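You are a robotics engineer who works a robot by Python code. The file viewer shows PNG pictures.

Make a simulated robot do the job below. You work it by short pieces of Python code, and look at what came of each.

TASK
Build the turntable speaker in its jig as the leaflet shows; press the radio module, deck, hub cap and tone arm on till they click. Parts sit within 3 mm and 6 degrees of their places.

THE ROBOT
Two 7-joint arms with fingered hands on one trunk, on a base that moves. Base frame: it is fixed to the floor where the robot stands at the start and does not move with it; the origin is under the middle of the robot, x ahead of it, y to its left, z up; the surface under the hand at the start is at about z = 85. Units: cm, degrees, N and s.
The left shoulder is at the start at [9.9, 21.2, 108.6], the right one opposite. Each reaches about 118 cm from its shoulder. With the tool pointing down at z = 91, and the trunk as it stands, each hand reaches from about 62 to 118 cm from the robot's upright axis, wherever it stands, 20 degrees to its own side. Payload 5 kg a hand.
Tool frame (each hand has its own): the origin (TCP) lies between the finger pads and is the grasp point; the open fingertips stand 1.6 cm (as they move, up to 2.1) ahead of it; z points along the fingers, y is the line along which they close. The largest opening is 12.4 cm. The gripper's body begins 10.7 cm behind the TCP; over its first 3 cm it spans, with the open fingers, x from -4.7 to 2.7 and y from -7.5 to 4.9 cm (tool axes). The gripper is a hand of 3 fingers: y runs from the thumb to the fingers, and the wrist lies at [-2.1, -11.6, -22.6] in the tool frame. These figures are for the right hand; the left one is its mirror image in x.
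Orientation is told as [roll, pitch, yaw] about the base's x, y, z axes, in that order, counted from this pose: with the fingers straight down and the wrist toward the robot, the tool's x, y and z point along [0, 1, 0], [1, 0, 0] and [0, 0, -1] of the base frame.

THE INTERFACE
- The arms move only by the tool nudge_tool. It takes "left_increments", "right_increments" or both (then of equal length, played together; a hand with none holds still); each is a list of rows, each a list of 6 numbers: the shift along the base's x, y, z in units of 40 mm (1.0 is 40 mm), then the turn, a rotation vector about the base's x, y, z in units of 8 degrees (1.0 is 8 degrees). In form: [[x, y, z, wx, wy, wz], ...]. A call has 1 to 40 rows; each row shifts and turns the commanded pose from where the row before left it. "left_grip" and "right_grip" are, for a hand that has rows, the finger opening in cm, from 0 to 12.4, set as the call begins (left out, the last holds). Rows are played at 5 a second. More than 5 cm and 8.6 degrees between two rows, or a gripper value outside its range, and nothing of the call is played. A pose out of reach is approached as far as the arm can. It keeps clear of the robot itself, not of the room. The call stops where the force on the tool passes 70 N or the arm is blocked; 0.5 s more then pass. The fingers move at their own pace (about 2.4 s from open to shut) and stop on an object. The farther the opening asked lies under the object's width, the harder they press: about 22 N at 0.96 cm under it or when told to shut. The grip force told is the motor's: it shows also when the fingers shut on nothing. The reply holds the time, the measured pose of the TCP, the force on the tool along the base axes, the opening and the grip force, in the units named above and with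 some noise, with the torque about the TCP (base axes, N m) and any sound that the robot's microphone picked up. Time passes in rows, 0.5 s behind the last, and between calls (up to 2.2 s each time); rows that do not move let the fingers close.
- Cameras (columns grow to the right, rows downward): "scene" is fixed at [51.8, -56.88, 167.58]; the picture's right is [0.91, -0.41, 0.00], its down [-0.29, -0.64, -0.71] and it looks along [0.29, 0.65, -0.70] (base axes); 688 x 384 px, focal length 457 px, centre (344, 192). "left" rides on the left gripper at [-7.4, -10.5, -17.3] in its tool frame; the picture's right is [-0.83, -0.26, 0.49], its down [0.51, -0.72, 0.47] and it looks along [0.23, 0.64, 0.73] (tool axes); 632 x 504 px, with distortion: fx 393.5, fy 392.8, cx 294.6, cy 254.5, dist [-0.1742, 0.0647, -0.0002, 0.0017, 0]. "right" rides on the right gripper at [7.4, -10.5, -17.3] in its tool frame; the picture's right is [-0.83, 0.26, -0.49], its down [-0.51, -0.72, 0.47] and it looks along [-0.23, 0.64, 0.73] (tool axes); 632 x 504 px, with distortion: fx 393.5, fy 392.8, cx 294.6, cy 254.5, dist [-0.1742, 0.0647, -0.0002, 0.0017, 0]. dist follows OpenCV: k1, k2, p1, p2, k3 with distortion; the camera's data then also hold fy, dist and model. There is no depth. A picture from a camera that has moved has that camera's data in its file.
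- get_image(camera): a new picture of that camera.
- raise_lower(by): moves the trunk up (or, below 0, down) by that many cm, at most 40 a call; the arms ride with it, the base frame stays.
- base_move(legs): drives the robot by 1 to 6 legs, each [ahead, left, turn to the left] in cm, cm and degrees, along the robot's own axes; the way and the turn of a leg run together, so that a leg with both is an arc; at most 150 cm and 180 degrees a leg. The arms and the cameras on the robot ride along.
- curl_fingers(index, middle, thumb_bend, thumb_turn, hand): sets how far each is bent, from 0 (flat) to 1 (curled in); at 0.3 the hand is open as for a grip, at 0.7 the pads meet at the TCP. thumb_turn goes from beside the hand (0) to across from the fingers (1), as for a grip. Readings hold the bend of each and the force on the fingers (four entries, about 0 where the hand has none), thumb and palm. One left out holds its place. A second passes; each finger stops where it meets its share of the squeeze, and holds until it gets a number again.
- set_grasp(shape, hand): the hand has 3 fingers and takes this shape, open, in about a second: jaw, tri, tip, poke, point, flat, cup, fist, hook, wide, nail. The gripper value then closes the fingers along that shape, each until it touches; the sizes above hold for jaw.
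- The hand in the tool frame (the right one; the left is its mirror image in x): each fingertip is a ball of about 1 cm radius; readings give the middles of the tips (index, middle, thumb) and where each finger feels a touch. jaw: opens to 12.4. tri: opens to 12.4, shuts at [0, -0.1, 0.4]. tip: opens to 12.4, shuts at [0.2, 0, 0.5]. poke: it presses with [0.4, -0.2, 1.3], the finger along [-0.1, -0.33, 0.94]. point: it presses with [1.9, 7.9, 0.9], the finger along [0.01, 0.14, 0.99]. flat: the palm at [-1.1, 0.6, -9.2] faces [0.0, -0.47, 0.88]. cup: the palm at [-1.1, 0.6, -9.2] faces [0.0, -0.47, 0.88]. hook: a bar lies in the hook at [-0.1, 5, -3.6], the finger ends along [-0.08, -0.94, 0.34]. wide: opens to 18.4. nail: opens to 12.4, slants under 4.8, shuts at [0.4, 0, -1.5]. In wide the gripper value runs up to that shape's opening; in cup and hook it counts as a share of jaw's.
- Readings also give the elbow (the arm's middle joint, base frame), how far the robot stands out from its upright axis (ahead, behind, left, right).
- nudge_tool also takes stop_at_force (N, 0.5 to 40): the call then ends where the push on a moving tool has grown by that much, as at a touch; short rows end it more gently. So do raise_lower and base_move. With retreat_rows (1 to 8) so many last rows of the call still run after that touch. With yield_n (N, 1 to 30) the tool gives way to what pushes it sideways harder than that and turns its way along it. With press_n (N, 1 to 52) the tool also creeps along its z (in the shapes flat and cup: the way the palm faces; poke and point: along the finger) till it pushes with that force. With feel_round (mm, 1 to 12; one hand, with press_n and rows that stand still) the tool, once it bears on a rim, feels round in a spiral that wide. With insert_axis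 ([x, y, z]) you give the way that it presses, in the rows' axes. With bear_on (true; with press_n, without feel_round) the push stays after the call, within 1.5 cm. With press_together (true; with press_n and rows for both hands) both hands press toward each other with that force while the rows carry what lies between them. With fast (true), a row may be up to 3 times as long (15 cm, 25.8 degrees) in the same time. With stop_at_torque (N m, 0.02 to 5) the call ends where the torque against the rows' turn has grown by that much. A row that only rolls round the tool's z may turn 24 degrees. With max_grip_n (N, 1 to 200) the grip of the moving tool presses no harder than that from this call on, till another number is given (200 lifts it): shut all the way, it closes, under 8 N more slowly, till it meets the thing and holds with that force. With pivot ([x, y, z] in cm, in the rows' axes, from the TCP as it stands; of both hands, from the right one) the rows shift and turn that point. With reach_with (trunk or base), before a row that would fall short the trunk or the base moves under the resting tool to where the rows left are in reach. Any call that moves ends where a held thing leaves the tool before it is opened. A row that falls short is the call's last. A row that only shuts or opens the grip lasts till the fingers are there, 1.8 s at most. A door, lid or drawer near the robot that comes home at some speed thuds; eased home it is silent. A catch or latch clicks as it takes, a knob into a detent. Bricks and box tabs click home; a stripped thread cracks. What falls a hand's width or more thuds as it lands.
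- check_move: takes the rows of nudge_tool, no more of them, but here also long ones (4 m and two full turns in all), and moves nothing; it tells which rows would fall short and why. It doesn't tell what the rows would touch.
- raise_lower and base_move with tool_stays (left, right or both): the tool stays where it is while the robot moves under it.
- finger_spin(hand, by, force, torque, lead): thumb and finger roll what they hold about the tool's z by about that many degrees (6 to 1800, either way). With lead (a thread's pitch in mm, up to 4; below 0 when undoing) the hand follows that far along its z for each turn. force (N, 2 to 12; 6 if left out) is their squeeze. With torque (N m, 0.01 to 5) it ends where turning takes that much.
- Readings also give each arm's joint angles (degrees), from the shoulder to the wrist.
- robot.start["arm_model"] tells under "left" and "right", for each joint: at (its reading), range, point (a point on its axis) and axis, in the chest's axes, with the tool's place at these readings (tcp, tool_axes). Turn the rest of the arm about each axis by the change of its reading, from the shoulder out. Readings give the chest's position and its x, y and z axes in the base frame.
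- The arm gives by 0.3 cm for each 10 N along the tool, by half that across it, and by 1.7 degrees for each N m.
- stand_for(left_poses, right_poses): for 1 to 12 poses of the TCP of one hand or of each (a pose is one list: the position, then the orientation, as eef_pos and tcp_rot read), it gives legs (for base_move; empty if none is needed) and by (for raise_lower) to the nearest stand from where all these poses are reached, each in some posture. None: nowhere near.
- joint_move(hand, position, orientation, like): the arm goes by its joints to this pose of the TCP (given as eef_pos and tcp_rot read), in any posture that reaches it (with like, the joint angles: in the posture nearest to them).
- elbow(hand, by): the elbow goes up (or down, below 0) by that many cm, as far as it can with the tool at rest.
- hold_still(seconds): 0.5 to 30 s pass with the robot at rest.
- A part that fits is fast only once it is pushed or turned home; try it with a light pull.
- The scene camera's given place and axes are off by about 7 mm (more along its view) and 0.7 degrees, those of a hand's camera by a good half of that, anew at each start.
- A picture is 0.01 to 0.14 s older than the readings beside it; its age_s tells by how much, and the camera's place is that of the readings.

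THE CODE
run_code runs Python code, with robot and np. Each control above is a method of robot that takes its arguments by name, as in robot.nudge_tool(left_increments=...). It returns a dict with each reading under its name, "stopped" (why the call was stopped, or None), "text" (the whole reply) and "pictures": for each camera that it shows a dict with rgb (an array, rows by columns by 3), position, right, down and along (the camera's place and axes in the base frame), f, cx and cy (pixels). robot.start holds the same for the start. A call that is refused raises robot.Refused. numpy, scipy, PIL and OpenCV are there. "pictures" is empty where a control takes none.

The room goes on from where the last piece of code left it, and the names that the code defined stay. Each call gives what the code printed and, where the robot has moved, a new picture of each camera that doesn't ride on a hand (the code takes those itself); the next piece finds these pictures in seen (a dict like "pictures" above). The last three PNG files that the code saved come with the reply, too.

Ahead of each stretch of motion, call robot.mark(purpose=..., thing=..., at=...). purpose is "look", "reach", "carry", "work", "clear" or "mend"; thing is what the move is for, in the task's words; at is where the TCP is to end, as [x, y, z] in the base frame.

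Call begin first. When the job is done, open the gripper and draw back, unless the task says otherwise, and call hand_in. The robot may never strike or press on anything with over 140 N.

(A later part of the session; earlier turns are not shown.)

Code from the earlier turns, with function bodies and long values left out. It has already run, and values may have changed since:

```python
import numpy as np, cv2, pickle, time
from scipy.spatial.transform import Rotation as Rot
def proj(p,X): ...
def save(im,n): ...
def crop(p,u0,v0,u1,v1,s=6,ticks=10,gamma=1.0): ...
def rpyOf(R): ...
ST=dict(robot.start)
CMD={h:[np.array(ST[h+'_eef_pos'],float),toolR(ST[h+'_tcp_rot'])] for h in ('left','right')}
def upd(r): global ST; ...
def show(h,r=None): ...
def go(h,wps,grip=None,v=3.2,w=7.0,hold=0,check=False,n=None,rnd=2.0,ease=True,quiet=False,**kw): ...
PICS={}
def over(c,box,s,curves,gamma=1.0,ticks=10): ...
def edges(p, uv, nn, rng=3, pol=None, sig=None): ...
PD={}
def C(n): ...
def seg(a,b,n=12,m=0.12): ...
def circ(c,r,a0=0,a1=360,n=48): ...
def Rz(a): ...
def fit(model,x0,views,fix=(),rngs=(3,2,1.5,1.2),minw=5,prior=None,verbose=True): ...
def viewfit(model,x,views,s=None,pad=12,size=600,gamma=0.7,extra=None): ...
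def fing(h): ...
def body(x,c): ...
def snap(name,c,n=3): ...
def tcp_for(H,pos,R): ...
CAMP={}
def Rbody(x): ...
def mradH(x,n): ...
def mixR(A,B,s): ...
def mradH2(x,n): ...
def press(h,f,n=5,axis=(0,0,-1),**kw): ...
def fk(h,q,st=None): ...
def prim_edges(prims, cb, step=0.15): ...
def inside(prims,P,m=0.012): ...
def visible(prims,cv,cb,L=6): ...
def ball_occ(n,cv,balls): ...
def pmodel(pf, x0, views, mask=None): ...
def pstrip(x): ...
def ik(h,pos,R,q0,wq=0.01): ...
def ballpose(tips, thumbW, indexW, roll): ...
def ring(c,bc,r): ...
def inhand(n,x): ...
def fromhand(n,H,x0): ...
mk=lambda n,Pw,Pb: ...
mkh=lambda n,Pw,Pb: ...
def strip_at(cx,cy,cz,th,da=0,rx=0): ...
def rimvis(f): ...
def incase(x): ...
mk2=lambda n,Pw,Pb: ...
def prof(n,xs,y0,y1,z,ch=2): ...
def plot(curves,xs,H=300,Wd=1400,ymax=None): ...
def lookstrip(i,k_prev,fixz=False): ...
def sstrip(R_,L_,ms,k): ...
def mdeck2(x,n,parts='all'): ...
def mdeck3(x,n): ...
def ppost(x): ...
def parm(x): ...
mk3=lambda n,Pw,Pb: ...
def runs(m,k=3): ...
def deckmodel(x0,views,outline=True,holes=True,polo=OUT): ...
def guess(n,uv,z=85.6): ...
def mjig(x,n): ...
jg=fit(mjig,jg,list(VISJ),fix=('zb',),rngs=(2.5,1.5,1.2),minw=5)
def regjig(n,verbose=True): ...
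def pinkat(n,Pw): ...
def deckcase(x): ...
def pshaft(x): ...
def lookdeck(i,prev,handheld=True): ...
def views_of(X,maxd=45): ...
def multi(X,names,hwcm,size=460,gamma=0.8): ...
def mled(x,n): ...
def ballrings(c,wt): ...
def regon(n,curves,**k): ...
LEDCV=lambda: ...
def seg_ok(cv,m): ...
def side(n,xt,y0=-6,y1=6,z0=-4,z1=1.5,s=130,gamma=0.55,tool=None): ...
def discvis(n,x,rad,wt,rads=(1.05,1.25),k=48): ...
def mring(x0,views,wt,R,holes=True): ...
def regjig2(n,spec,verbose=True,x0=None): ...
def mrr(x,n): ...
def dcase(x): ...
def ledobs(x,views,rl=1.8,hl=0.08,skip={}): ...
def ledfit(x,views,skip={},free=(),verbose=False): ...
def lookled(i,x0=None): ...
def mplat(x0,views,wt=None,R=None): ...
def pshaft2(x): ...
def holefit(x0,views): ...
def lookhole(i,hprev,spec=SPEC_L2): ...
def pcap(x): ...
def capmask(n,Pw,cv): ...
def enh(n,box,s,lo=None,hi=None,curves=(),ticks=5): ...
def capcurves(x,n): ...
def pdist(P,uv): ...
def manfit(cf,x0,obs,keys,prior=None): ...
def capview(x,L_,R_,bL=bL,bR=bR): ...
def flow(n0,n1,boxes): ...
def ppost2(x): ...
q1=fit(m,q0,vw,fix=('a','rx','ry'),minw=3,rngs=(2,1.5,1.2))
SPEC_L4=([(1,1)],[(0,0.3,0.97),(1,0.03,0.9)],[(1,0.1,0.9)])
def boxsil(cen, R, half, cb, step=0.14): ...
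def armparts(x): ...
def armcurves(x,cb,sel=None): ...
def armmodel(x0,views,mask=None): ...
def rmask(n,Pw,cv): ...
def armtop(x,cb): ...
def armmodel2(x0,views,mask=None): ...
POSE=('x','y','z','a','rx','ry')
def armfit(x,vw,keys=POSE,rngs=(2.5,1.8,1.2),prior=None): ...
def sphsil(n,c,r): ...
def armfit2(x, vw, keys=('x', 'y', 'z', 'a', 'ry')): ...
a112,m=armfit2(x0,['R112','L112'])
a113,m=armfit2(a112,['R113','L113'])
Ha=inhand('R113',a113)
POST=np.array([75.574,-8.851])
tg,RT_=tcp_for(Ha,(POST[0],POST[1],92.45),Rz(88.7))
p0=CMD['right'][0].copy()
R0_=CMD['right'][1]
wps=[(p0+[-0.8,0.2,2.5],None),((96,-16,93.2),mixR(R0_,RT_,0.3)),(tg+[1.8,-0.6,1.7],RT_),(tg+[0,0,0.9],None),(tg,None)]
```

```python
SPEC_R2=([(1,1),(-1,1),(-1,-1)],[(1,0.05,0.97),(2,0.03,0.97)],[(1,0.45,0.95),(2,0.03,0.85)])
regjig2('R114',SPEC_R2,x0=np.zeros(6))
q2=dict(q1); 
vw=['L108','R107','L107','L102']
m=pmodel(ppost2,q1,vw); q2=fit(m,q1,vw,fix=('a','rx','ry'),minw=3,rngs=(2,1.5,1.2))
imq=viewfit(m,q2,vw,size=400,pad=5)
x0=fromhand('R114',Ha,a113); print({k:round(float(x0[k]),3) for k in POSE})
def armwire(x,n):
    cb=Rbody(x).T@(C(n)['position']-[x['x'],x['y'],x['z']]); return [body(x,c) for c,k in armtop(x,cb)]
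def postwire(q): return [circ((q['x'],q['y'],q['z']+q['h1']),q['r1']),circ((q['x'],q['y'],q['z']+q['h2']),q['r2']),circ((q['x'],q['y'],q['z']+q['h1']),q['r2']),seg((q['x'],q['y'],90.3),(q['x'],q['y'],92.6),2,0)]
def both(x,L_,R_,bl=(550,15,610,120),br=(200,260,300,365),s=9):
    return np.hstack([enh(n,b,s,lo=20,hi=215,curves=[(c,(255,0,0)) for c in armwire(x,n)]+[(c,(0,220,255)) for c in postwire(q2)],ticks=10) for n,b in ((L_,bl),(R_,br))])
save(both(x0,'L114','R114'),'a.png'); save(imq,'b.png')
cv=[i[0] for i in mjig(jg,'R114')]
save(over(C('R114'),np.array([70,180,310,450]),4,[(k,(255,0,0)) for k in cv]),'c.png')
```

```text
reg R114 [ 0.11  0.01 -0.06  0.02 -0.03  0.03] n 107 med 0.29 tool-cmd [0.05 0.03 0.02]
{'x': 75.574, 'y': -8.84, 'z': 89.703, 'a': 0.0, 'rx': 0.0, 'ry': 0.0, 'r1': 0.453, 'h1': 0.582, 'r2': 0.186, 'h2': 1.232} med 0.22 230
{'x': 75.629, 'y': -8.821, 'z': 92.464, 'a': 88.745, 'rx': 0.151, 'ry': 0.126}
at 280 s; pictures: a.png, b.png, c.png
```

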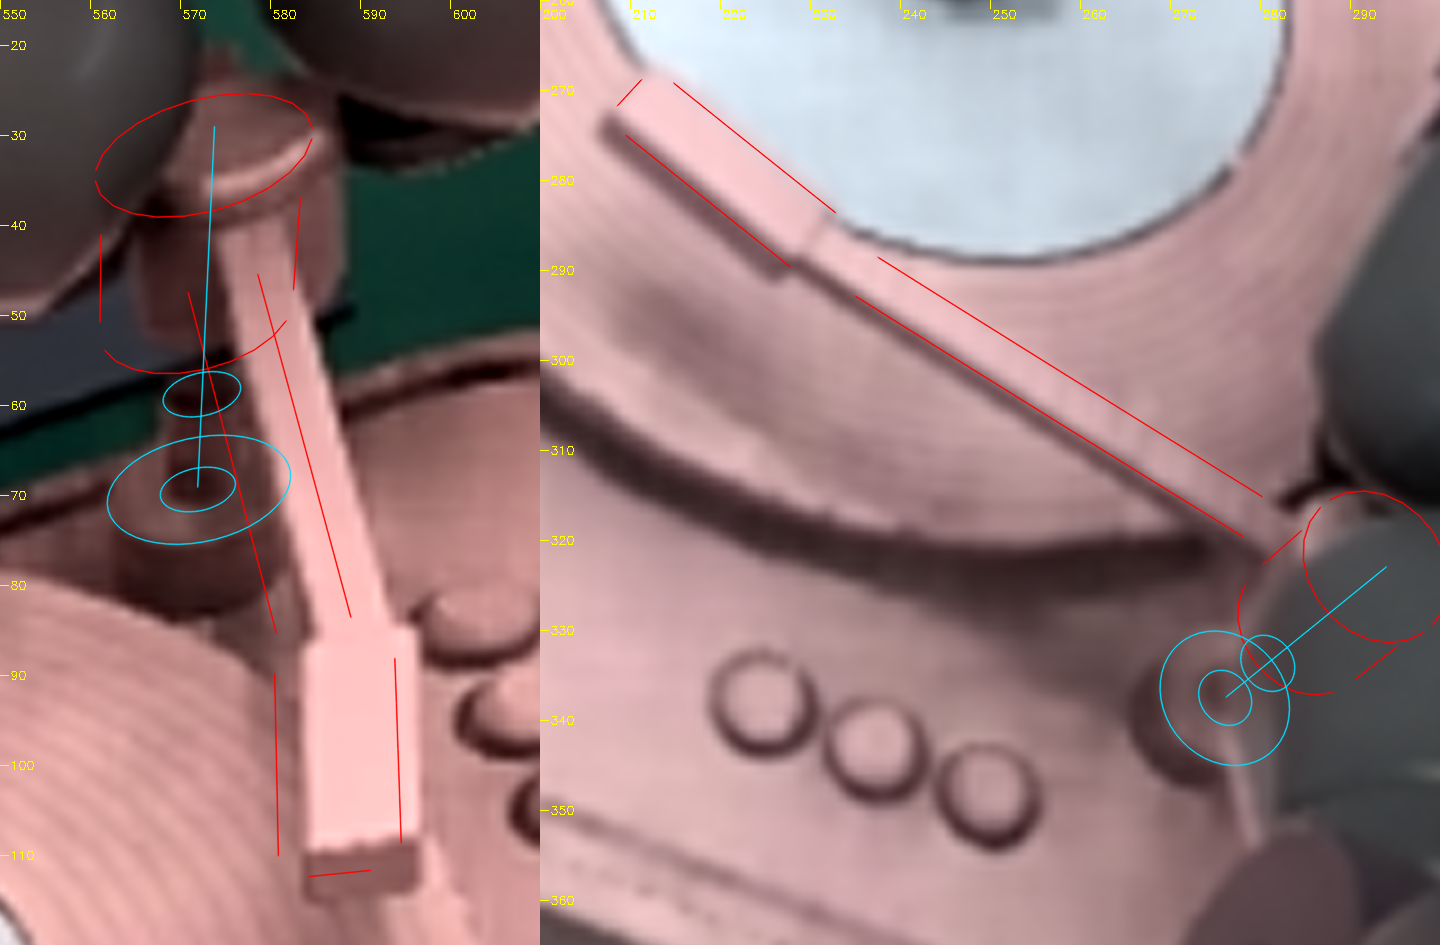

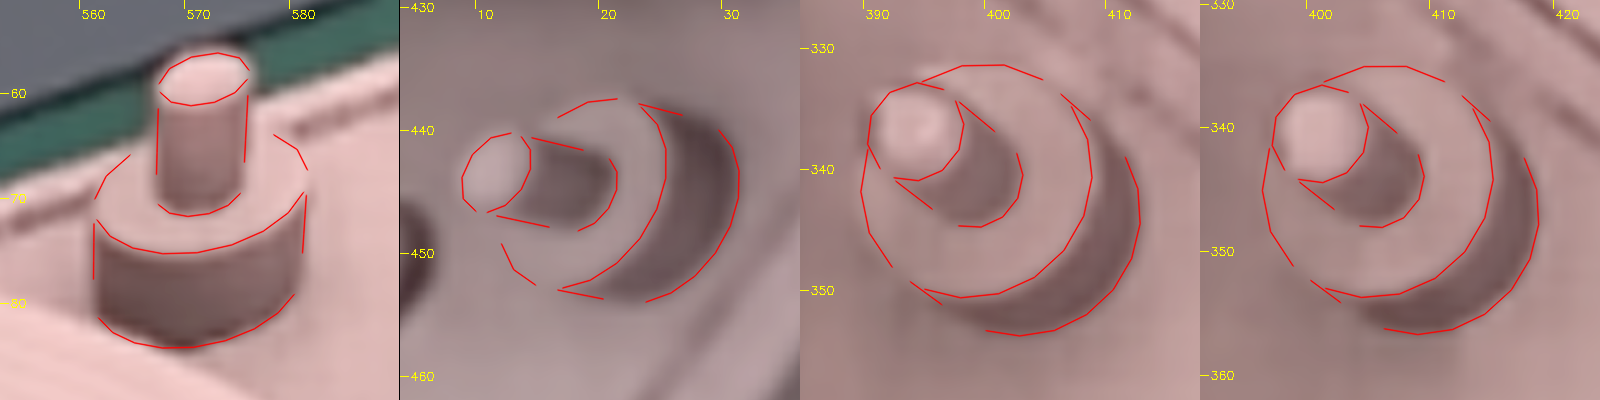

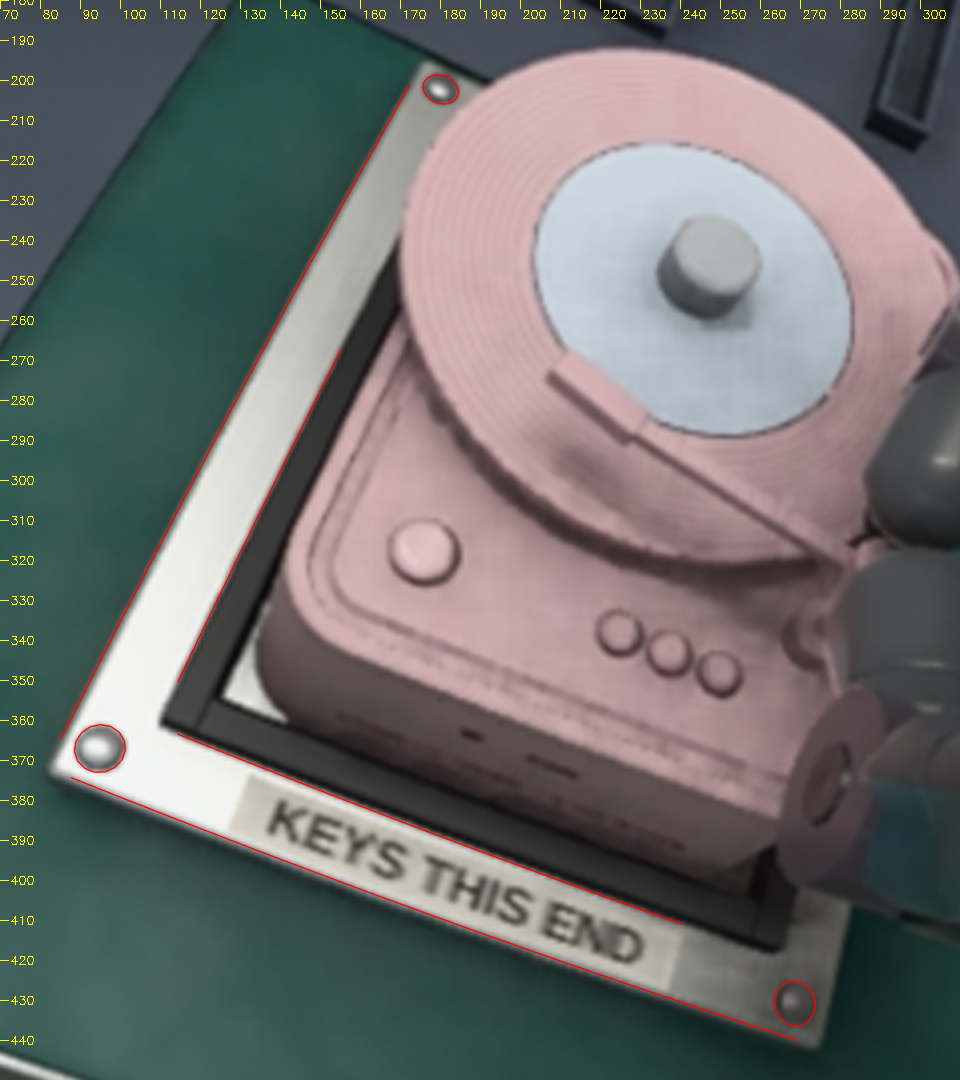

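```python
snap('L115','left',12); snap('R115','right',12); regjig2('L115',SPEC_L4,x0=PD['L108']); regjig2('R115',SPEC_R2,x0=PD['R114'])
save(np.hstack([enh('L115',(556,16,600,86),14,lo=20,hi=170),enh('R115',(258,300,302,370),14,lo=30,hi=180)]),'a.png')
x0.update(x=x0['x']-0.13,y=x0['y']+0.09,z=x0['z']+0.2)
a115,m=armfit(x0,['R115','L115'],keys=('x','y','z','a','ry'),rngs=(2,1.5,1.2))
save(both(a115,'L115','R115'),'b.png')
```

```text
reg L115 [-0.01  0.01 -0.03  0.01  0.03  0.03] n 57 med 0.28 tool-cmd [ 0.01  0.04 -0.05]
reg R115 [ 0.11  0.01 -0.06  0.02 -0.03  0.03] n 107 med 0.3 tool-cmd [0.05 0.03 0.01]
{'x': 75.504, 'y': -8.732, 'z': 92.64, 'a': 88.284, 'rx': 0.151, 'ry': -0.718}
at 280 s; pictures: a.png, b.png
```

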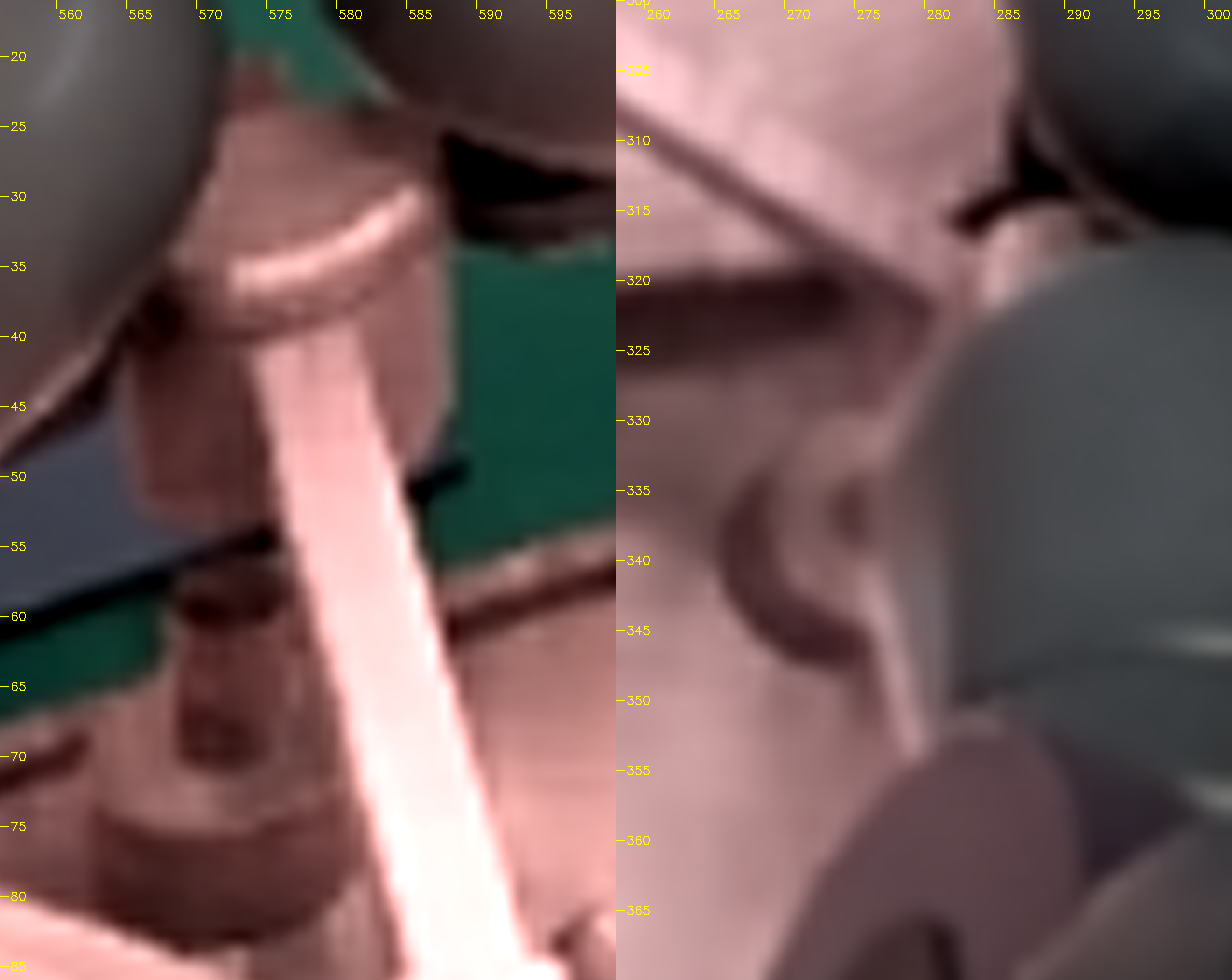

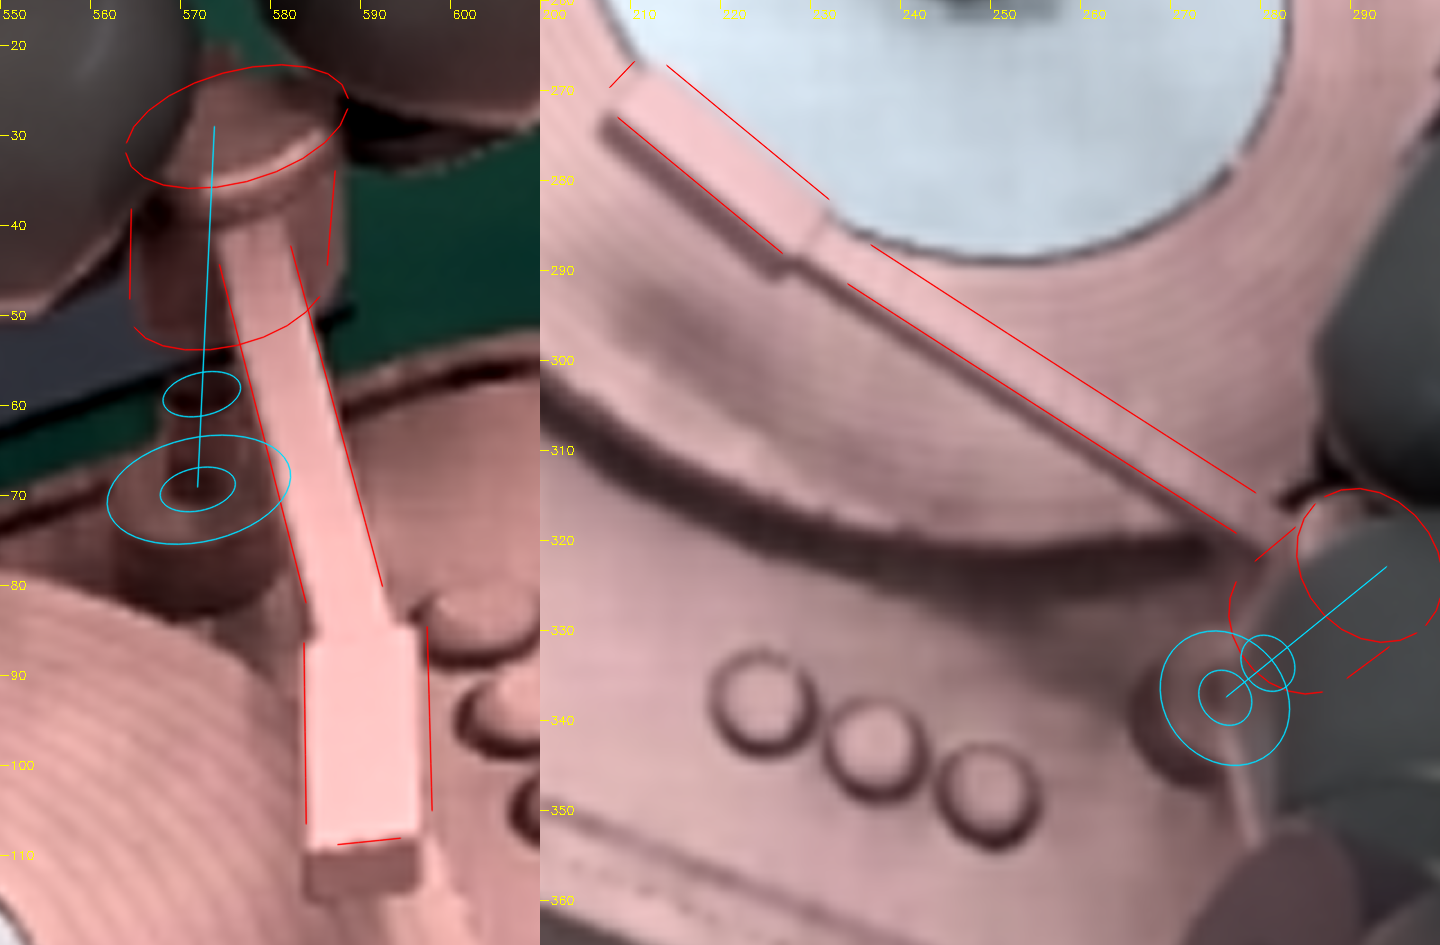

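```python
def pseudo(new,src,posefrom):
    p=dict(PICS[posefrom]); p.pop('raw',None)
    for k in list(p):
        if k in ('coef','_coef','cf'): p.pop(k)
    p['rgb']=PICS[src]['rgb']; p['rgbf']=PICS[src]['rgbf']; PICS[new]=p; PD[new]=PD[posefrom].copy(); CAMP.pop(new,None)
print(PICS['R115'].keys())
def subedge(n,p0,p1,pol=None,rng=2.0,k=5):
    uv=np.linspace(p0,p1,k); d=uv[-1]-uv[0]; d/=np.linalg.norm(d); nn=np.tile([-d[1],d[0]],(k,1))
    if pol is not None:
        e1,w1=edges(PICS[n],uv,nn,rng,pol); e2,w2=edges(PICS[n],uv,nn,rng,tuple(-np.array(pol))); e,w=(e1,w1) if w1.sum()>w2.sum() else (e2,w2)
    else: e,w=edges(PICS[n],uv,nn,rng,None)
    return [tuple(q) for q,ww in zip(e,w) if ww>2]
CH=(1,-0.5,-0.5); LU=(1/3,1/3,1/3)
obL={'s1|s2':subedge('L115',(588,35.5),(588.3,44),CH)+subedge('L115',(564.6,45),(565.3,50),CH,k=3),
     'bot':subedge('L115',(567.5,53.2),(573.5,53.8),CH,k=4)+subedge('L115',(587.3,47),(585.7,49),CH,k=2),
     'far':subedge('L115',(576.5,23.3),(580,23.2),CH,k=3),
     'rodL|rodR':subedge('L115',(574.6,43),(584.3,82),LU,k=8)+subedge('L115',(582,42),(592.6,81),LU,k=8),
     'hL|hR':subedge('L115',(583.6,89),(583.9,107),LU,k=5)+subedge('L115',(596.2,87),(596.6,106),LU,k=5),
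     'hE':subedge('L115',(585.5,109.4),(595,108),LU,k=4)}
obR={'rodL|rodR':subedge('R113',(237,288),(279,314.5),LU,k=8,rng=1.5)+subedge('R113',(235,293),(277,319),LU,k=8,rng=1.0),
     'hL|hR':subedge('R113',(214.5,269),(231,282),LU,k=5,rng=1.5)+subedge('R113',(209.5,274.5),(226,287.5),LU,k=5,rng=1.0),
     'hE':subedge('R113',(208.2,272),(211.3,268.7),LU,k=3,rng=1.5),
     'far|near':subedge('R113',(286.5,315.8),(290,314.2),LU,k=3,rng=1.5)+subedge('R113',(284,321),(284.6,318.5),LU,k=2,rng=1.2)}
def armcv(x,n):
    cb=Rbody(x).T@(C(n)['position']-[x['x'],x['y'],x['z']]); a=np.degrees(np.arctan2(cb[1],cb[0])); o={}
    o['far']=circ((0,0,-0.02),x['r1'],a+80,a+280,50); o['near']=circ((0,0,-0.02),x['r1'],a-100,a+100,50); o['bot']=circ((0,0,-x['h2']),x['r2'],a-90,a+90,50)
    for k,s in (('s1',-90),('s2',90)):
        q=x['r2']*np.array([np.cos(np.radians(a+s)),np.sin(np.radians(a+s))]); o[k]=seg((*q,0),(*q,-x['h2']-0.1),12,0)
    w,z=x['w'],-x['z1']; o['rodR']=seg((0.4,-w,z),(3.8,-w,z),14,0); o['rodL']=seg((0.4,w,z),(3.8,w,z),14,0)
    H=lambda u,v:np.array([x['hx'],x['hy'],-x['z2']])+Rz(x['ha'])@[u*x['hl'],v*x['hw'],0]
    o['hR']=seg(H(-1.1,-1),H(1.1,-1),8,0); o['hL']=seg(H(-1.1,1),H(1.1,1),8,0); o['hE']=seg(H(1,-1.2),H(1,1.2),4,0)
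    return {k:body(x,v) for k,v in o.items()}
obs={'L115':obL,'R115':obR}
pri={'r1':0.03,'r2':0.05,'h2':0.05,'w':0.03,'z1':0.03,'z2':0.03,'hx':0.05,'hy':0.03,'hw':0.03,'ha':2}
b115=manfit(armcv,a115,obs,['x','y','z','a','rx','ry','r1','r2','h2','w','z1','z2','hx','hy','hw','ha'],prior=pri)
def armview(x,L_,R_,ob=None,bl=(552,15,607,120),br=(200,260,300,365),s=9,Rimg=None):
    ims=[]
    for n,b,key in ((L_,bl,'L'),(R_,br,'R')):
        cur=[(proj(C(n),c),(255,0,0)) for c in armcv(x,n).values()]+[(proj(C(n),c),(0,220,255)) for c in postwire(q2)]
        if ob: cur+=[([p],(0,255,0)) for ps in ob[n].values() for p in ps]
        ims.append(enh(Rimg if (Rimg and key=='R') else n,b,s,lo=20,hi=215,curves=cur,ticks=10))
    return np.hstack(ims)
save(armview(b115,'L115','R115',obs,Rimg='R113'),'a.png')
print('bottom',body(b115,np.array([[0,0,-b115['h2']]])),'post',q2['x'],q2['y'],q2['z']+q2['h2'],inhand('R115',b115))
```

```text
dict_keys(['position', 'right', 'down', 'along', 'f', 'cx', 'cy', 'fy', 'dist', 'model', 'age_s', 'rgb', 'rgbf', 'name', 'st', 'cmd', 'co'])
{'x': (75.522, 0.009), 'y': (-8.696, 0.024), 'z': (92.65, 0.025), 'a': (88.466, 0.165), 'rx': (3.972, 0.87), 'ry': (0.321, 0.407), 'r1': (0.456, 0.019), 'r2': (0.475, 0.005), 'h2': (0.975, 0.02), 'w': (0.152, 0.003), 'z1': (0.242, 0.021), 'z2': (0.193, 0.027), 'hx': (4.312, 0.025), 'hy': (-0.07, 0.008), 'hw': (0.226, 0.004), 'ha': (-7.594, 0.661)} res [ 0.2 -0.  -0.1 -0.2 -0.1 -0.1 -0.  -0.2  0.3 -0.  -0.3 -0.4  0.1  0.5  0.3 -0.2 -0.3 -0.2  0.1  0.5  0.  -0.3 -0.  -0.1 -0.3  0.1  0.2 -0.1  0.1
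  0.   0.1  0.1  0.1  0.   0.2  0.2 -0.3 -0.5 -0.1  0.1  0.2  0.3  0.4 -0.2 -0.  -0.1 -0.3  0.1  0.1  0.1  0.1  0.2  0.1  0.2  0.2 -0.5 -0.2 -0.1
 -0.2  0.  -0.1 -0.2  0.1  0.1  0.1  0.   0.1  0.1 -0.4 -0.4 -0.3 -0.2 -0.4  0.1  0.1  0.1 -0.1  0.1  0.3  0.  -0.2  0.   0.   0.   0.   0.   0.
 -0.3  0.1 -0.1 -0.  -0.1  0.1 -0.7 -0.1 -0.2  0. ]
bottom [[75.45 -8.7  91.68]] post 75.57408752308099 -8.839812721458095 90.934960504739 (array([ 0.57, -0.13, -0.84]), array([[ 0.99,  0.09,  0.06],
       [ 0.08, -0.99,  0.07],
       [ 0.07, -0.06, -1.  ]]))
at 280 s; pictures: a.png
```

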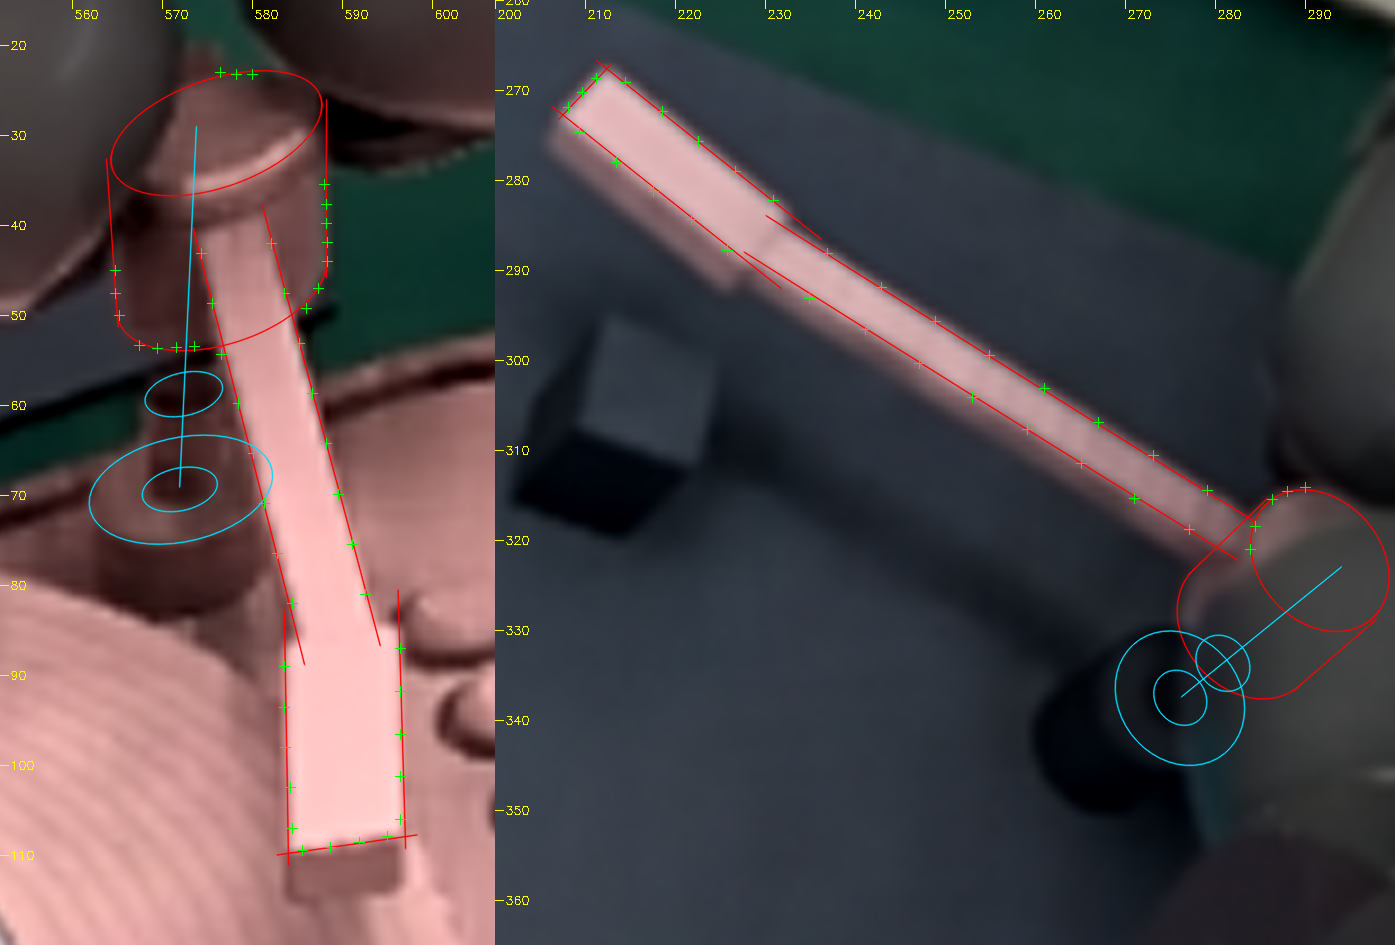

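```python
Hb2=inhand('R115',b115); t,Rt=C('R115')['tool']
tg,RT_=tcp_for(Hb2,(q2['x'],q2['y']-0.01,92.1),Rz(88.6)); d=tg-t; dR=RT_@Rt.T; print(d,np.degrees(Rot.from_matrix(dR).as_rotvec()))
go('right',[(CMD['right'][0]+d,dR@CMD['right'][1])],n=5,hold=1); fing('right'); print(ST.get('right_touch'))
snap('L116','left',12); snap('R116','right',12); regjig2('L116',SPEC_L4,x0=PD['L108']); regjig2('R116',SPEC_R2,x0=np.zeros(6))
x0=fromhand('R116',Hb2,b115); print({k:round(float(x0[k]),3) for k in POSE})
save(armview(x0,'L116','R116',bl=(552,20,607,125)),'a.png')
save(np.hstack([enh('L116',(552,22,596,92),14,lo=20,hi=170),enh('R116',(258,300,302,370),14,lo=30,hi=180)]),'b.png')
```

```text
[ 0.11 -0.15 -0.54] [ 0.22 -3.98  0.12]
t 280.9 right pos [75.65, -9.36, 91.19] rot [3.4, -4.1, 3.4] F [0.6, -0.3, 0.4] T [0.01, 0.04, -0.02] w 0.25 g 3.0 stop None
    right joints allow a turn about the tool's z of: [310.0, -40.0]
   tips [[0.56, 0.93, -1.5], [-1.28, -0.46, -6.47], [0.31, -1.35, -1.64]] ff [1.8, 0.0, 0.0, 0.0, 1.7, 0.1] world [[76.44, -8.84, 92.78], [74.83, -11.07, 97.52], [74.18, -9.24, 92.74]]
[[0.59, 0.32, -0.69], None, [0.58, -0.56, -0.68]]
reg L116 [-0.02  0.   -0.03  0.01  0.03  0.03] n 57 med 0.29 tool-cmd [ 0.01  0.04 -0.04]
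reg R116 [-0.03 -0.07 -0.08  0.02 -0.03  0.04] n 106 med 0.34 tool-cmd [-0.06 -0.07 -0.08]
{'x': 75.454, 'y': -8.945, 'z': 92.007, 'a': 88.577, 'rx': -0.117, 'ry': 0.079}
at 281 s; pictures: scene, a.png, b.png
```

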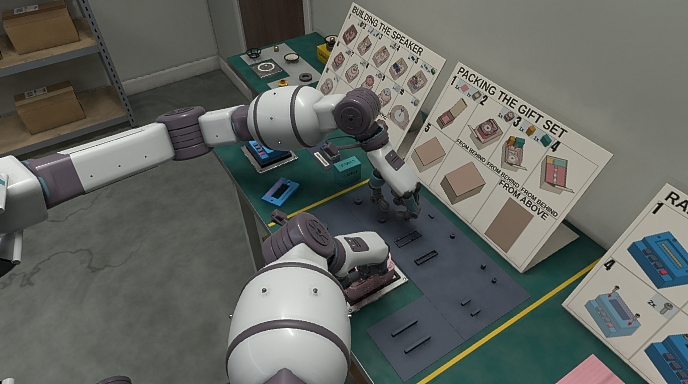

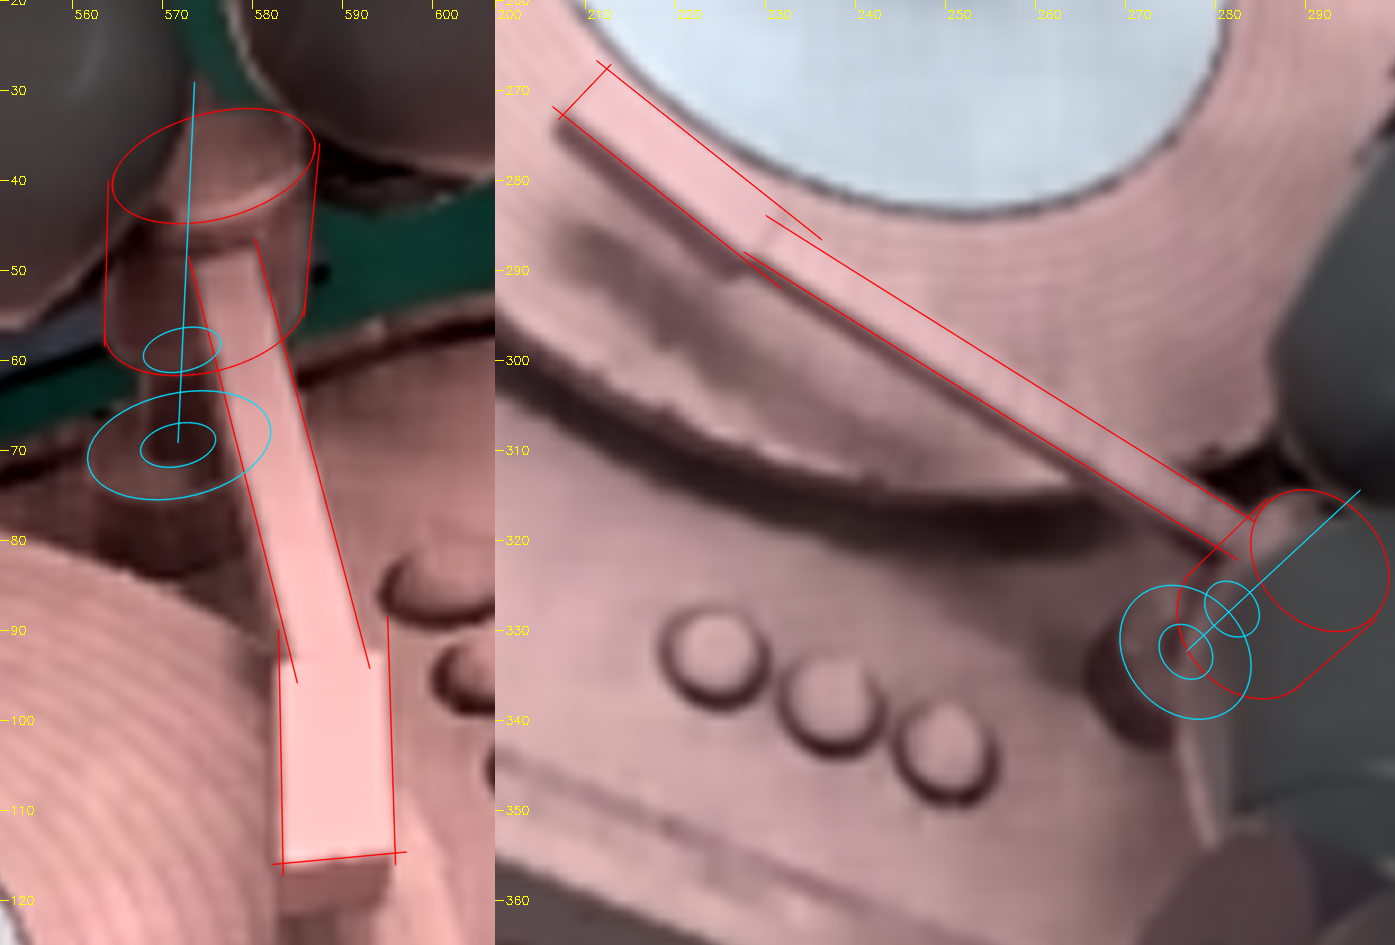

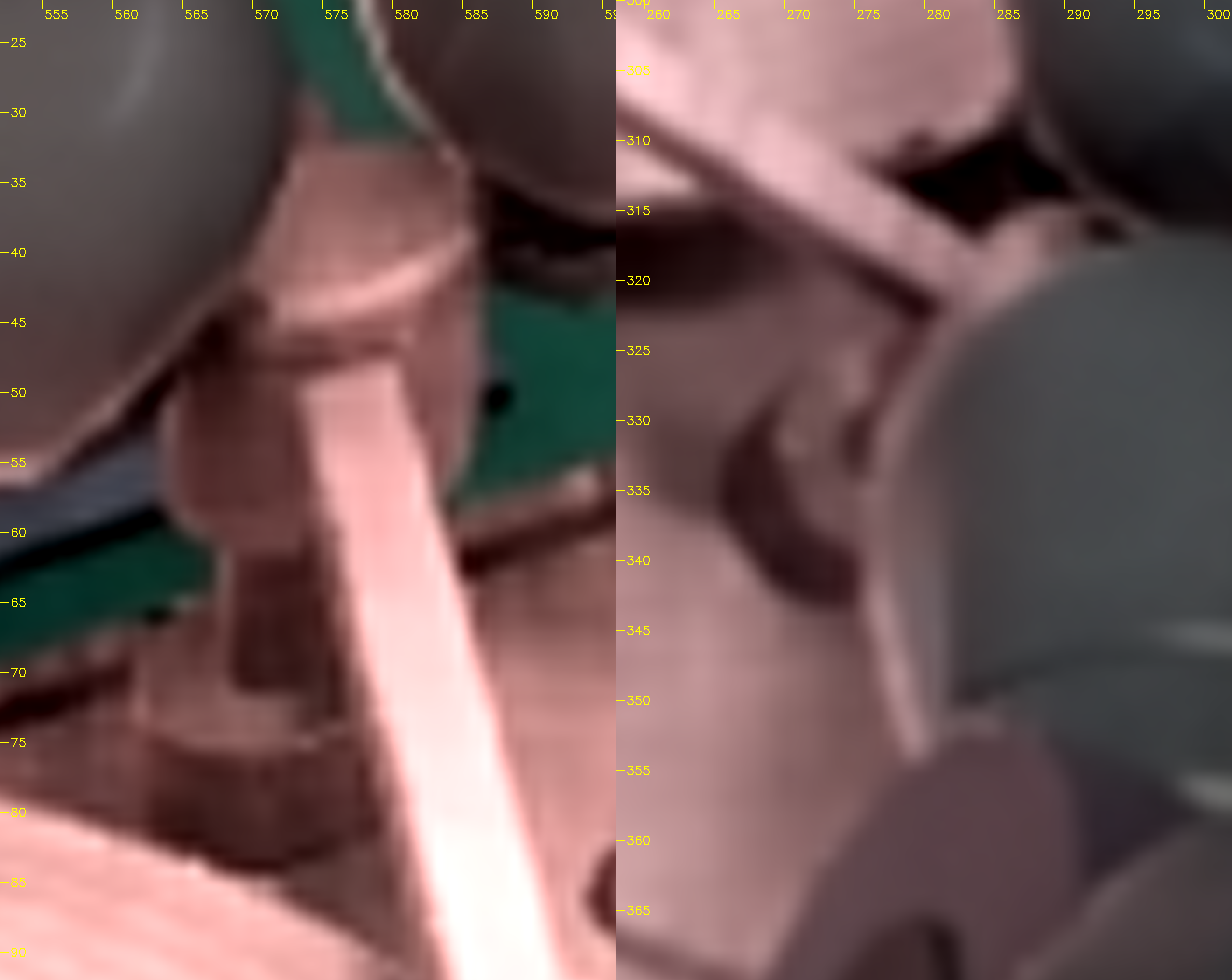

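```python
def lookarm(i,bl=(552,20,607,125)):
    L_,R_='L%d'%i,'R%d'%i
    snap(L_,'left',10); snap(R_,'right',10); regjig2(L_,SPEC_L4,x0=PD['L108']); regjig2(R_,SPEC_R2,x0=np.zeros(6))
    x=fromhand(R_,Hb2,b115); print({k:round(float(x[k]),3) for k in POSE},'off',round(x['x']-q2['x'],3),round(x['y']-q2['y'],3))
    save(armview(x,L_,R_,bl=bl),'a.png')
    save(np.hstack([enh(L_,(552,24,596,94),14,lo=20,hi=170),enh(R_,(258,298,302,368),14,lo=30,hi=180)]),'b.png'); return x
go('right',[(CMD['right'][0]+[0.10,0.10,0.0],None)],n=2,ease=False,hold=1); fing('right')
x117=lookarm(117)
```

```text
t 281.7 right pos [75.83, -9.43, 91.26] rot [3.4, -4.1, 3.4] F [-0.5, 0.0, -0.2] T [-0.03, 0.01, 0.01] w 0.25 g 2.6 stop None
    right joints allow a turn about the tool's z of: [310.0, -40.0]
   tips [[0.56, 0.93, -1.5], [-1.28, -0.46, -6.47], [0.31, -1.35, -1.64]] ff [2.0, 0.1, 0.0, 0.1, 1.8, 0.0] world [[76.62, -8.91, 92.85], [75.01, -11.14, 97.59], [74.36, -9.31, 92.81]]
reg L117 [-0.02  0.02 -0.03  0.01  0.03  0.04] n 57 med 0.29 tool-cmd [ 0.01  0.05 -0.05]
reg R117 [ 0.05 -0.01 -0.06  0.02 -0.01  0.03] n 105 med 0.23 tool-cmd [ 0.04 -0.07 -0.03]
{'x': 75.658, 'y': -8.845, 'z': 92.052, 'a': 88.567, 'rx': -0.104, 'ry': 0.073} off 0.084 -0.005
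at 282 s; pictures: scene, a.png, b.png
```

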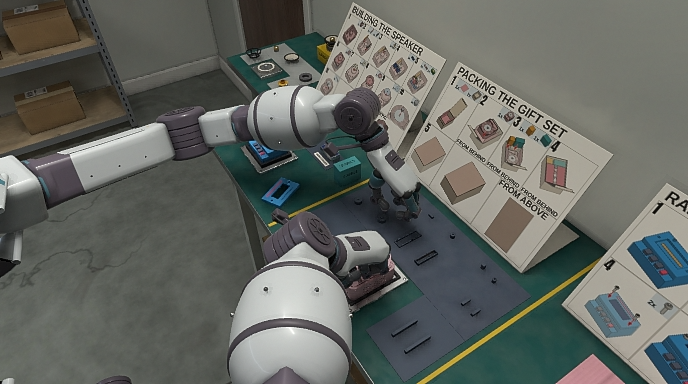

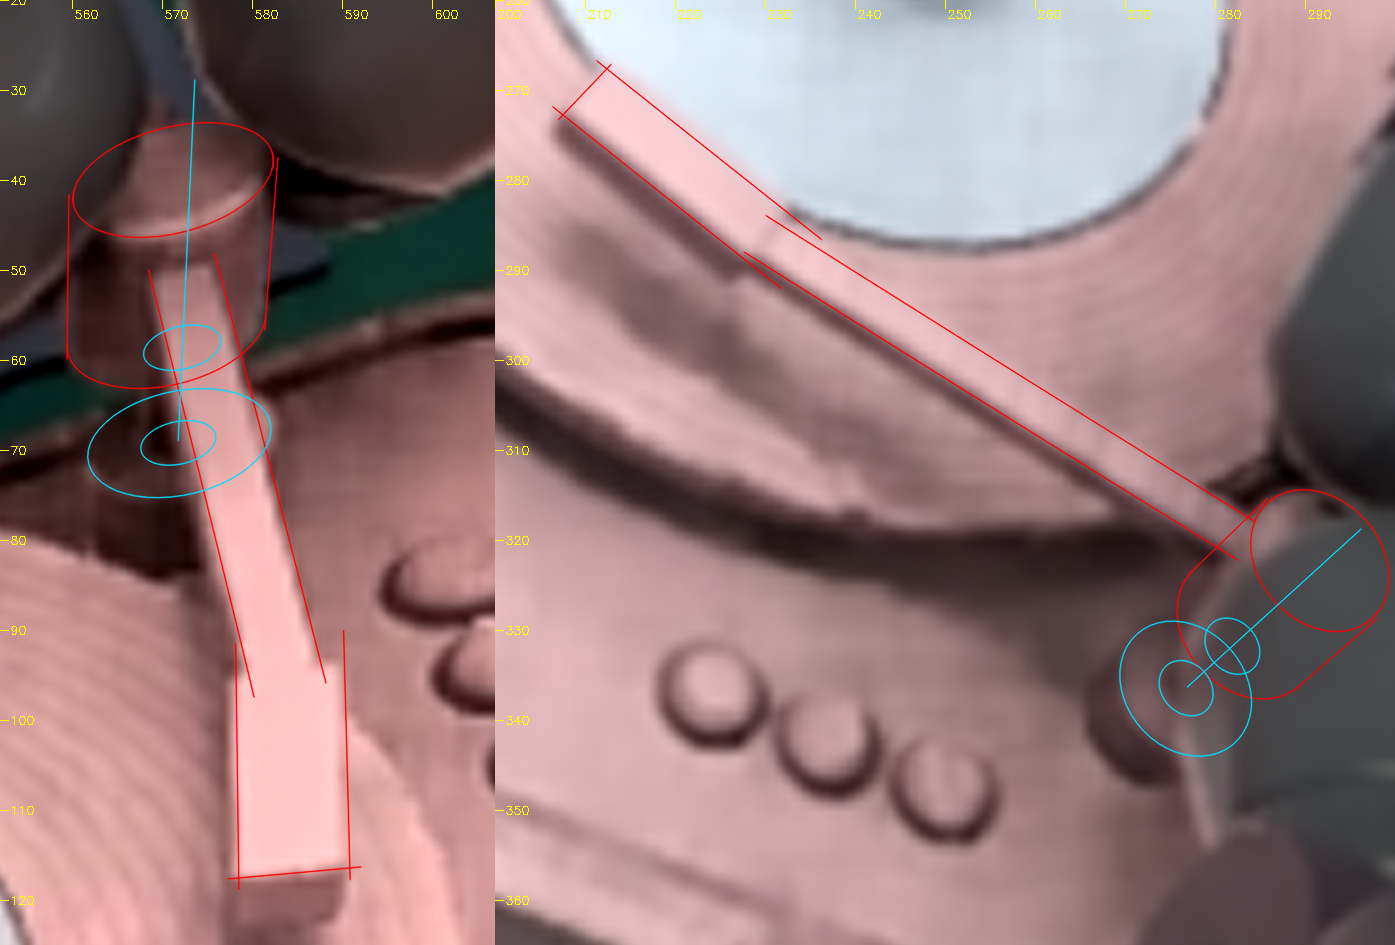

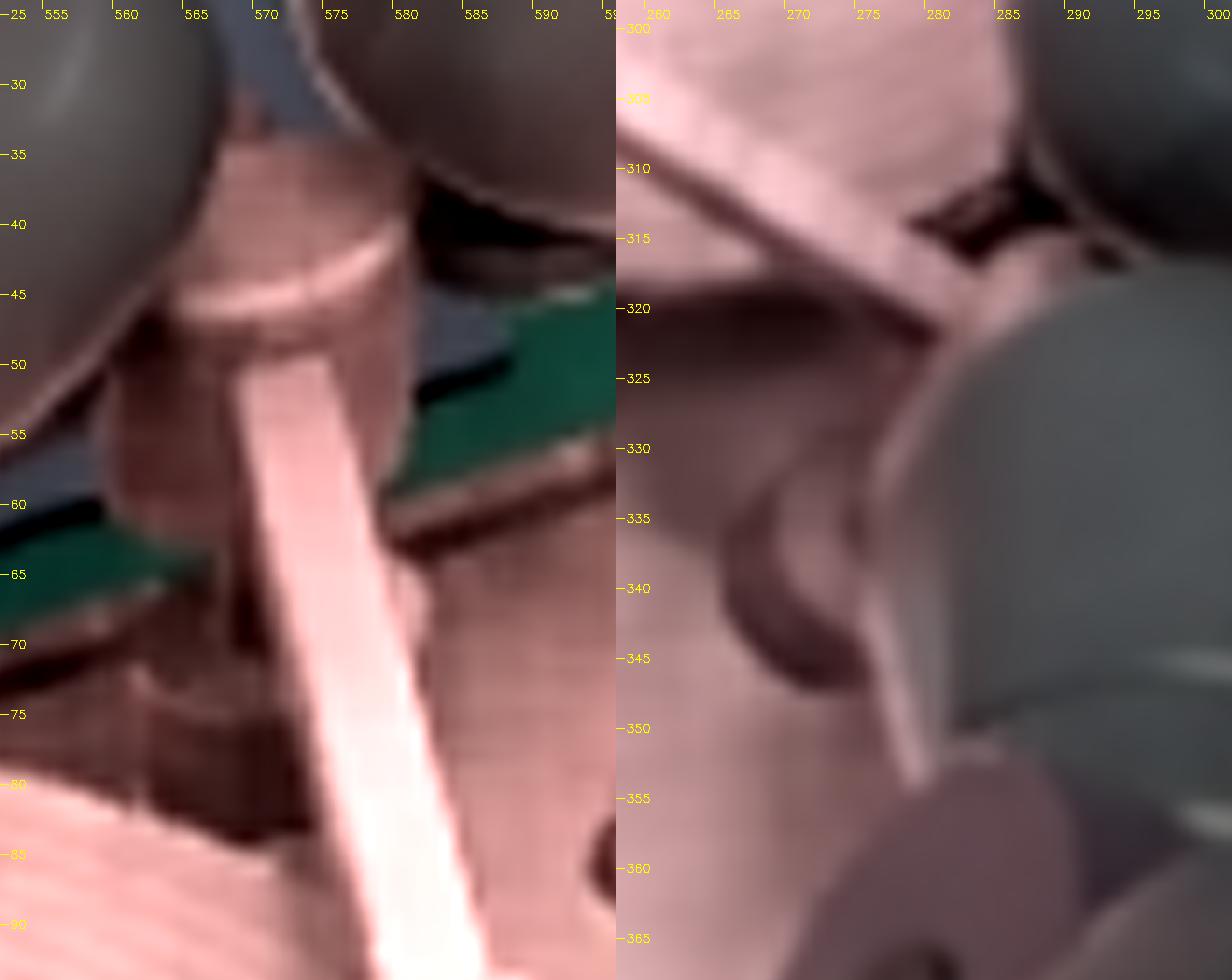

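```python
go('right',[(CMD['right'][0]+[-0.04,0.0,-0.06],None)],n=2,ease=False,hold=1); fing('right')
x118=lookarm(118)
```

```text
t 282.4 right pos [75.82, -9.44, 91.26] rot [3.4, -4.1, 3.4] F [0.0, 0.6, -0.6] T [0.0, -0.04, -0.02] w 0.25 g 2.6 stop None
    right joints allow a turn about the tool's z of: [310.0, -40.0]
   tips [[0.62, 1.04, -1.4], [-1.28, -0.46, -6.47], [0.23, -1.35, -1.73]] ff [2.2, 0.0, 0.0, 0.1, 2.1, 0.0] world [[76.72, -8.85, 92.76], [75.0, -11.15, 97.59], [74.34, -9.4, 92.9]]
reg L118 [-0.02  0.01 -0.03  0.01  0.03  0.04] n 57 med 0.29 tool-cmd [ 0.    0.04 -0.05]
reg R118 [ 0.06 -0.02 -0.01  0.04 -0.01  0.02] n 106 med 0.28 tool-cmd [ 0.06 -0.08  0.04]
{'x': 75.639, 'y': -8.859, 'z': 92.065, 'a': 88.555, 'rx': -0.102, 'ry': 0.063} off 0.065 -0.02
at 282 s; pictures: scene, a.png, b.png
```

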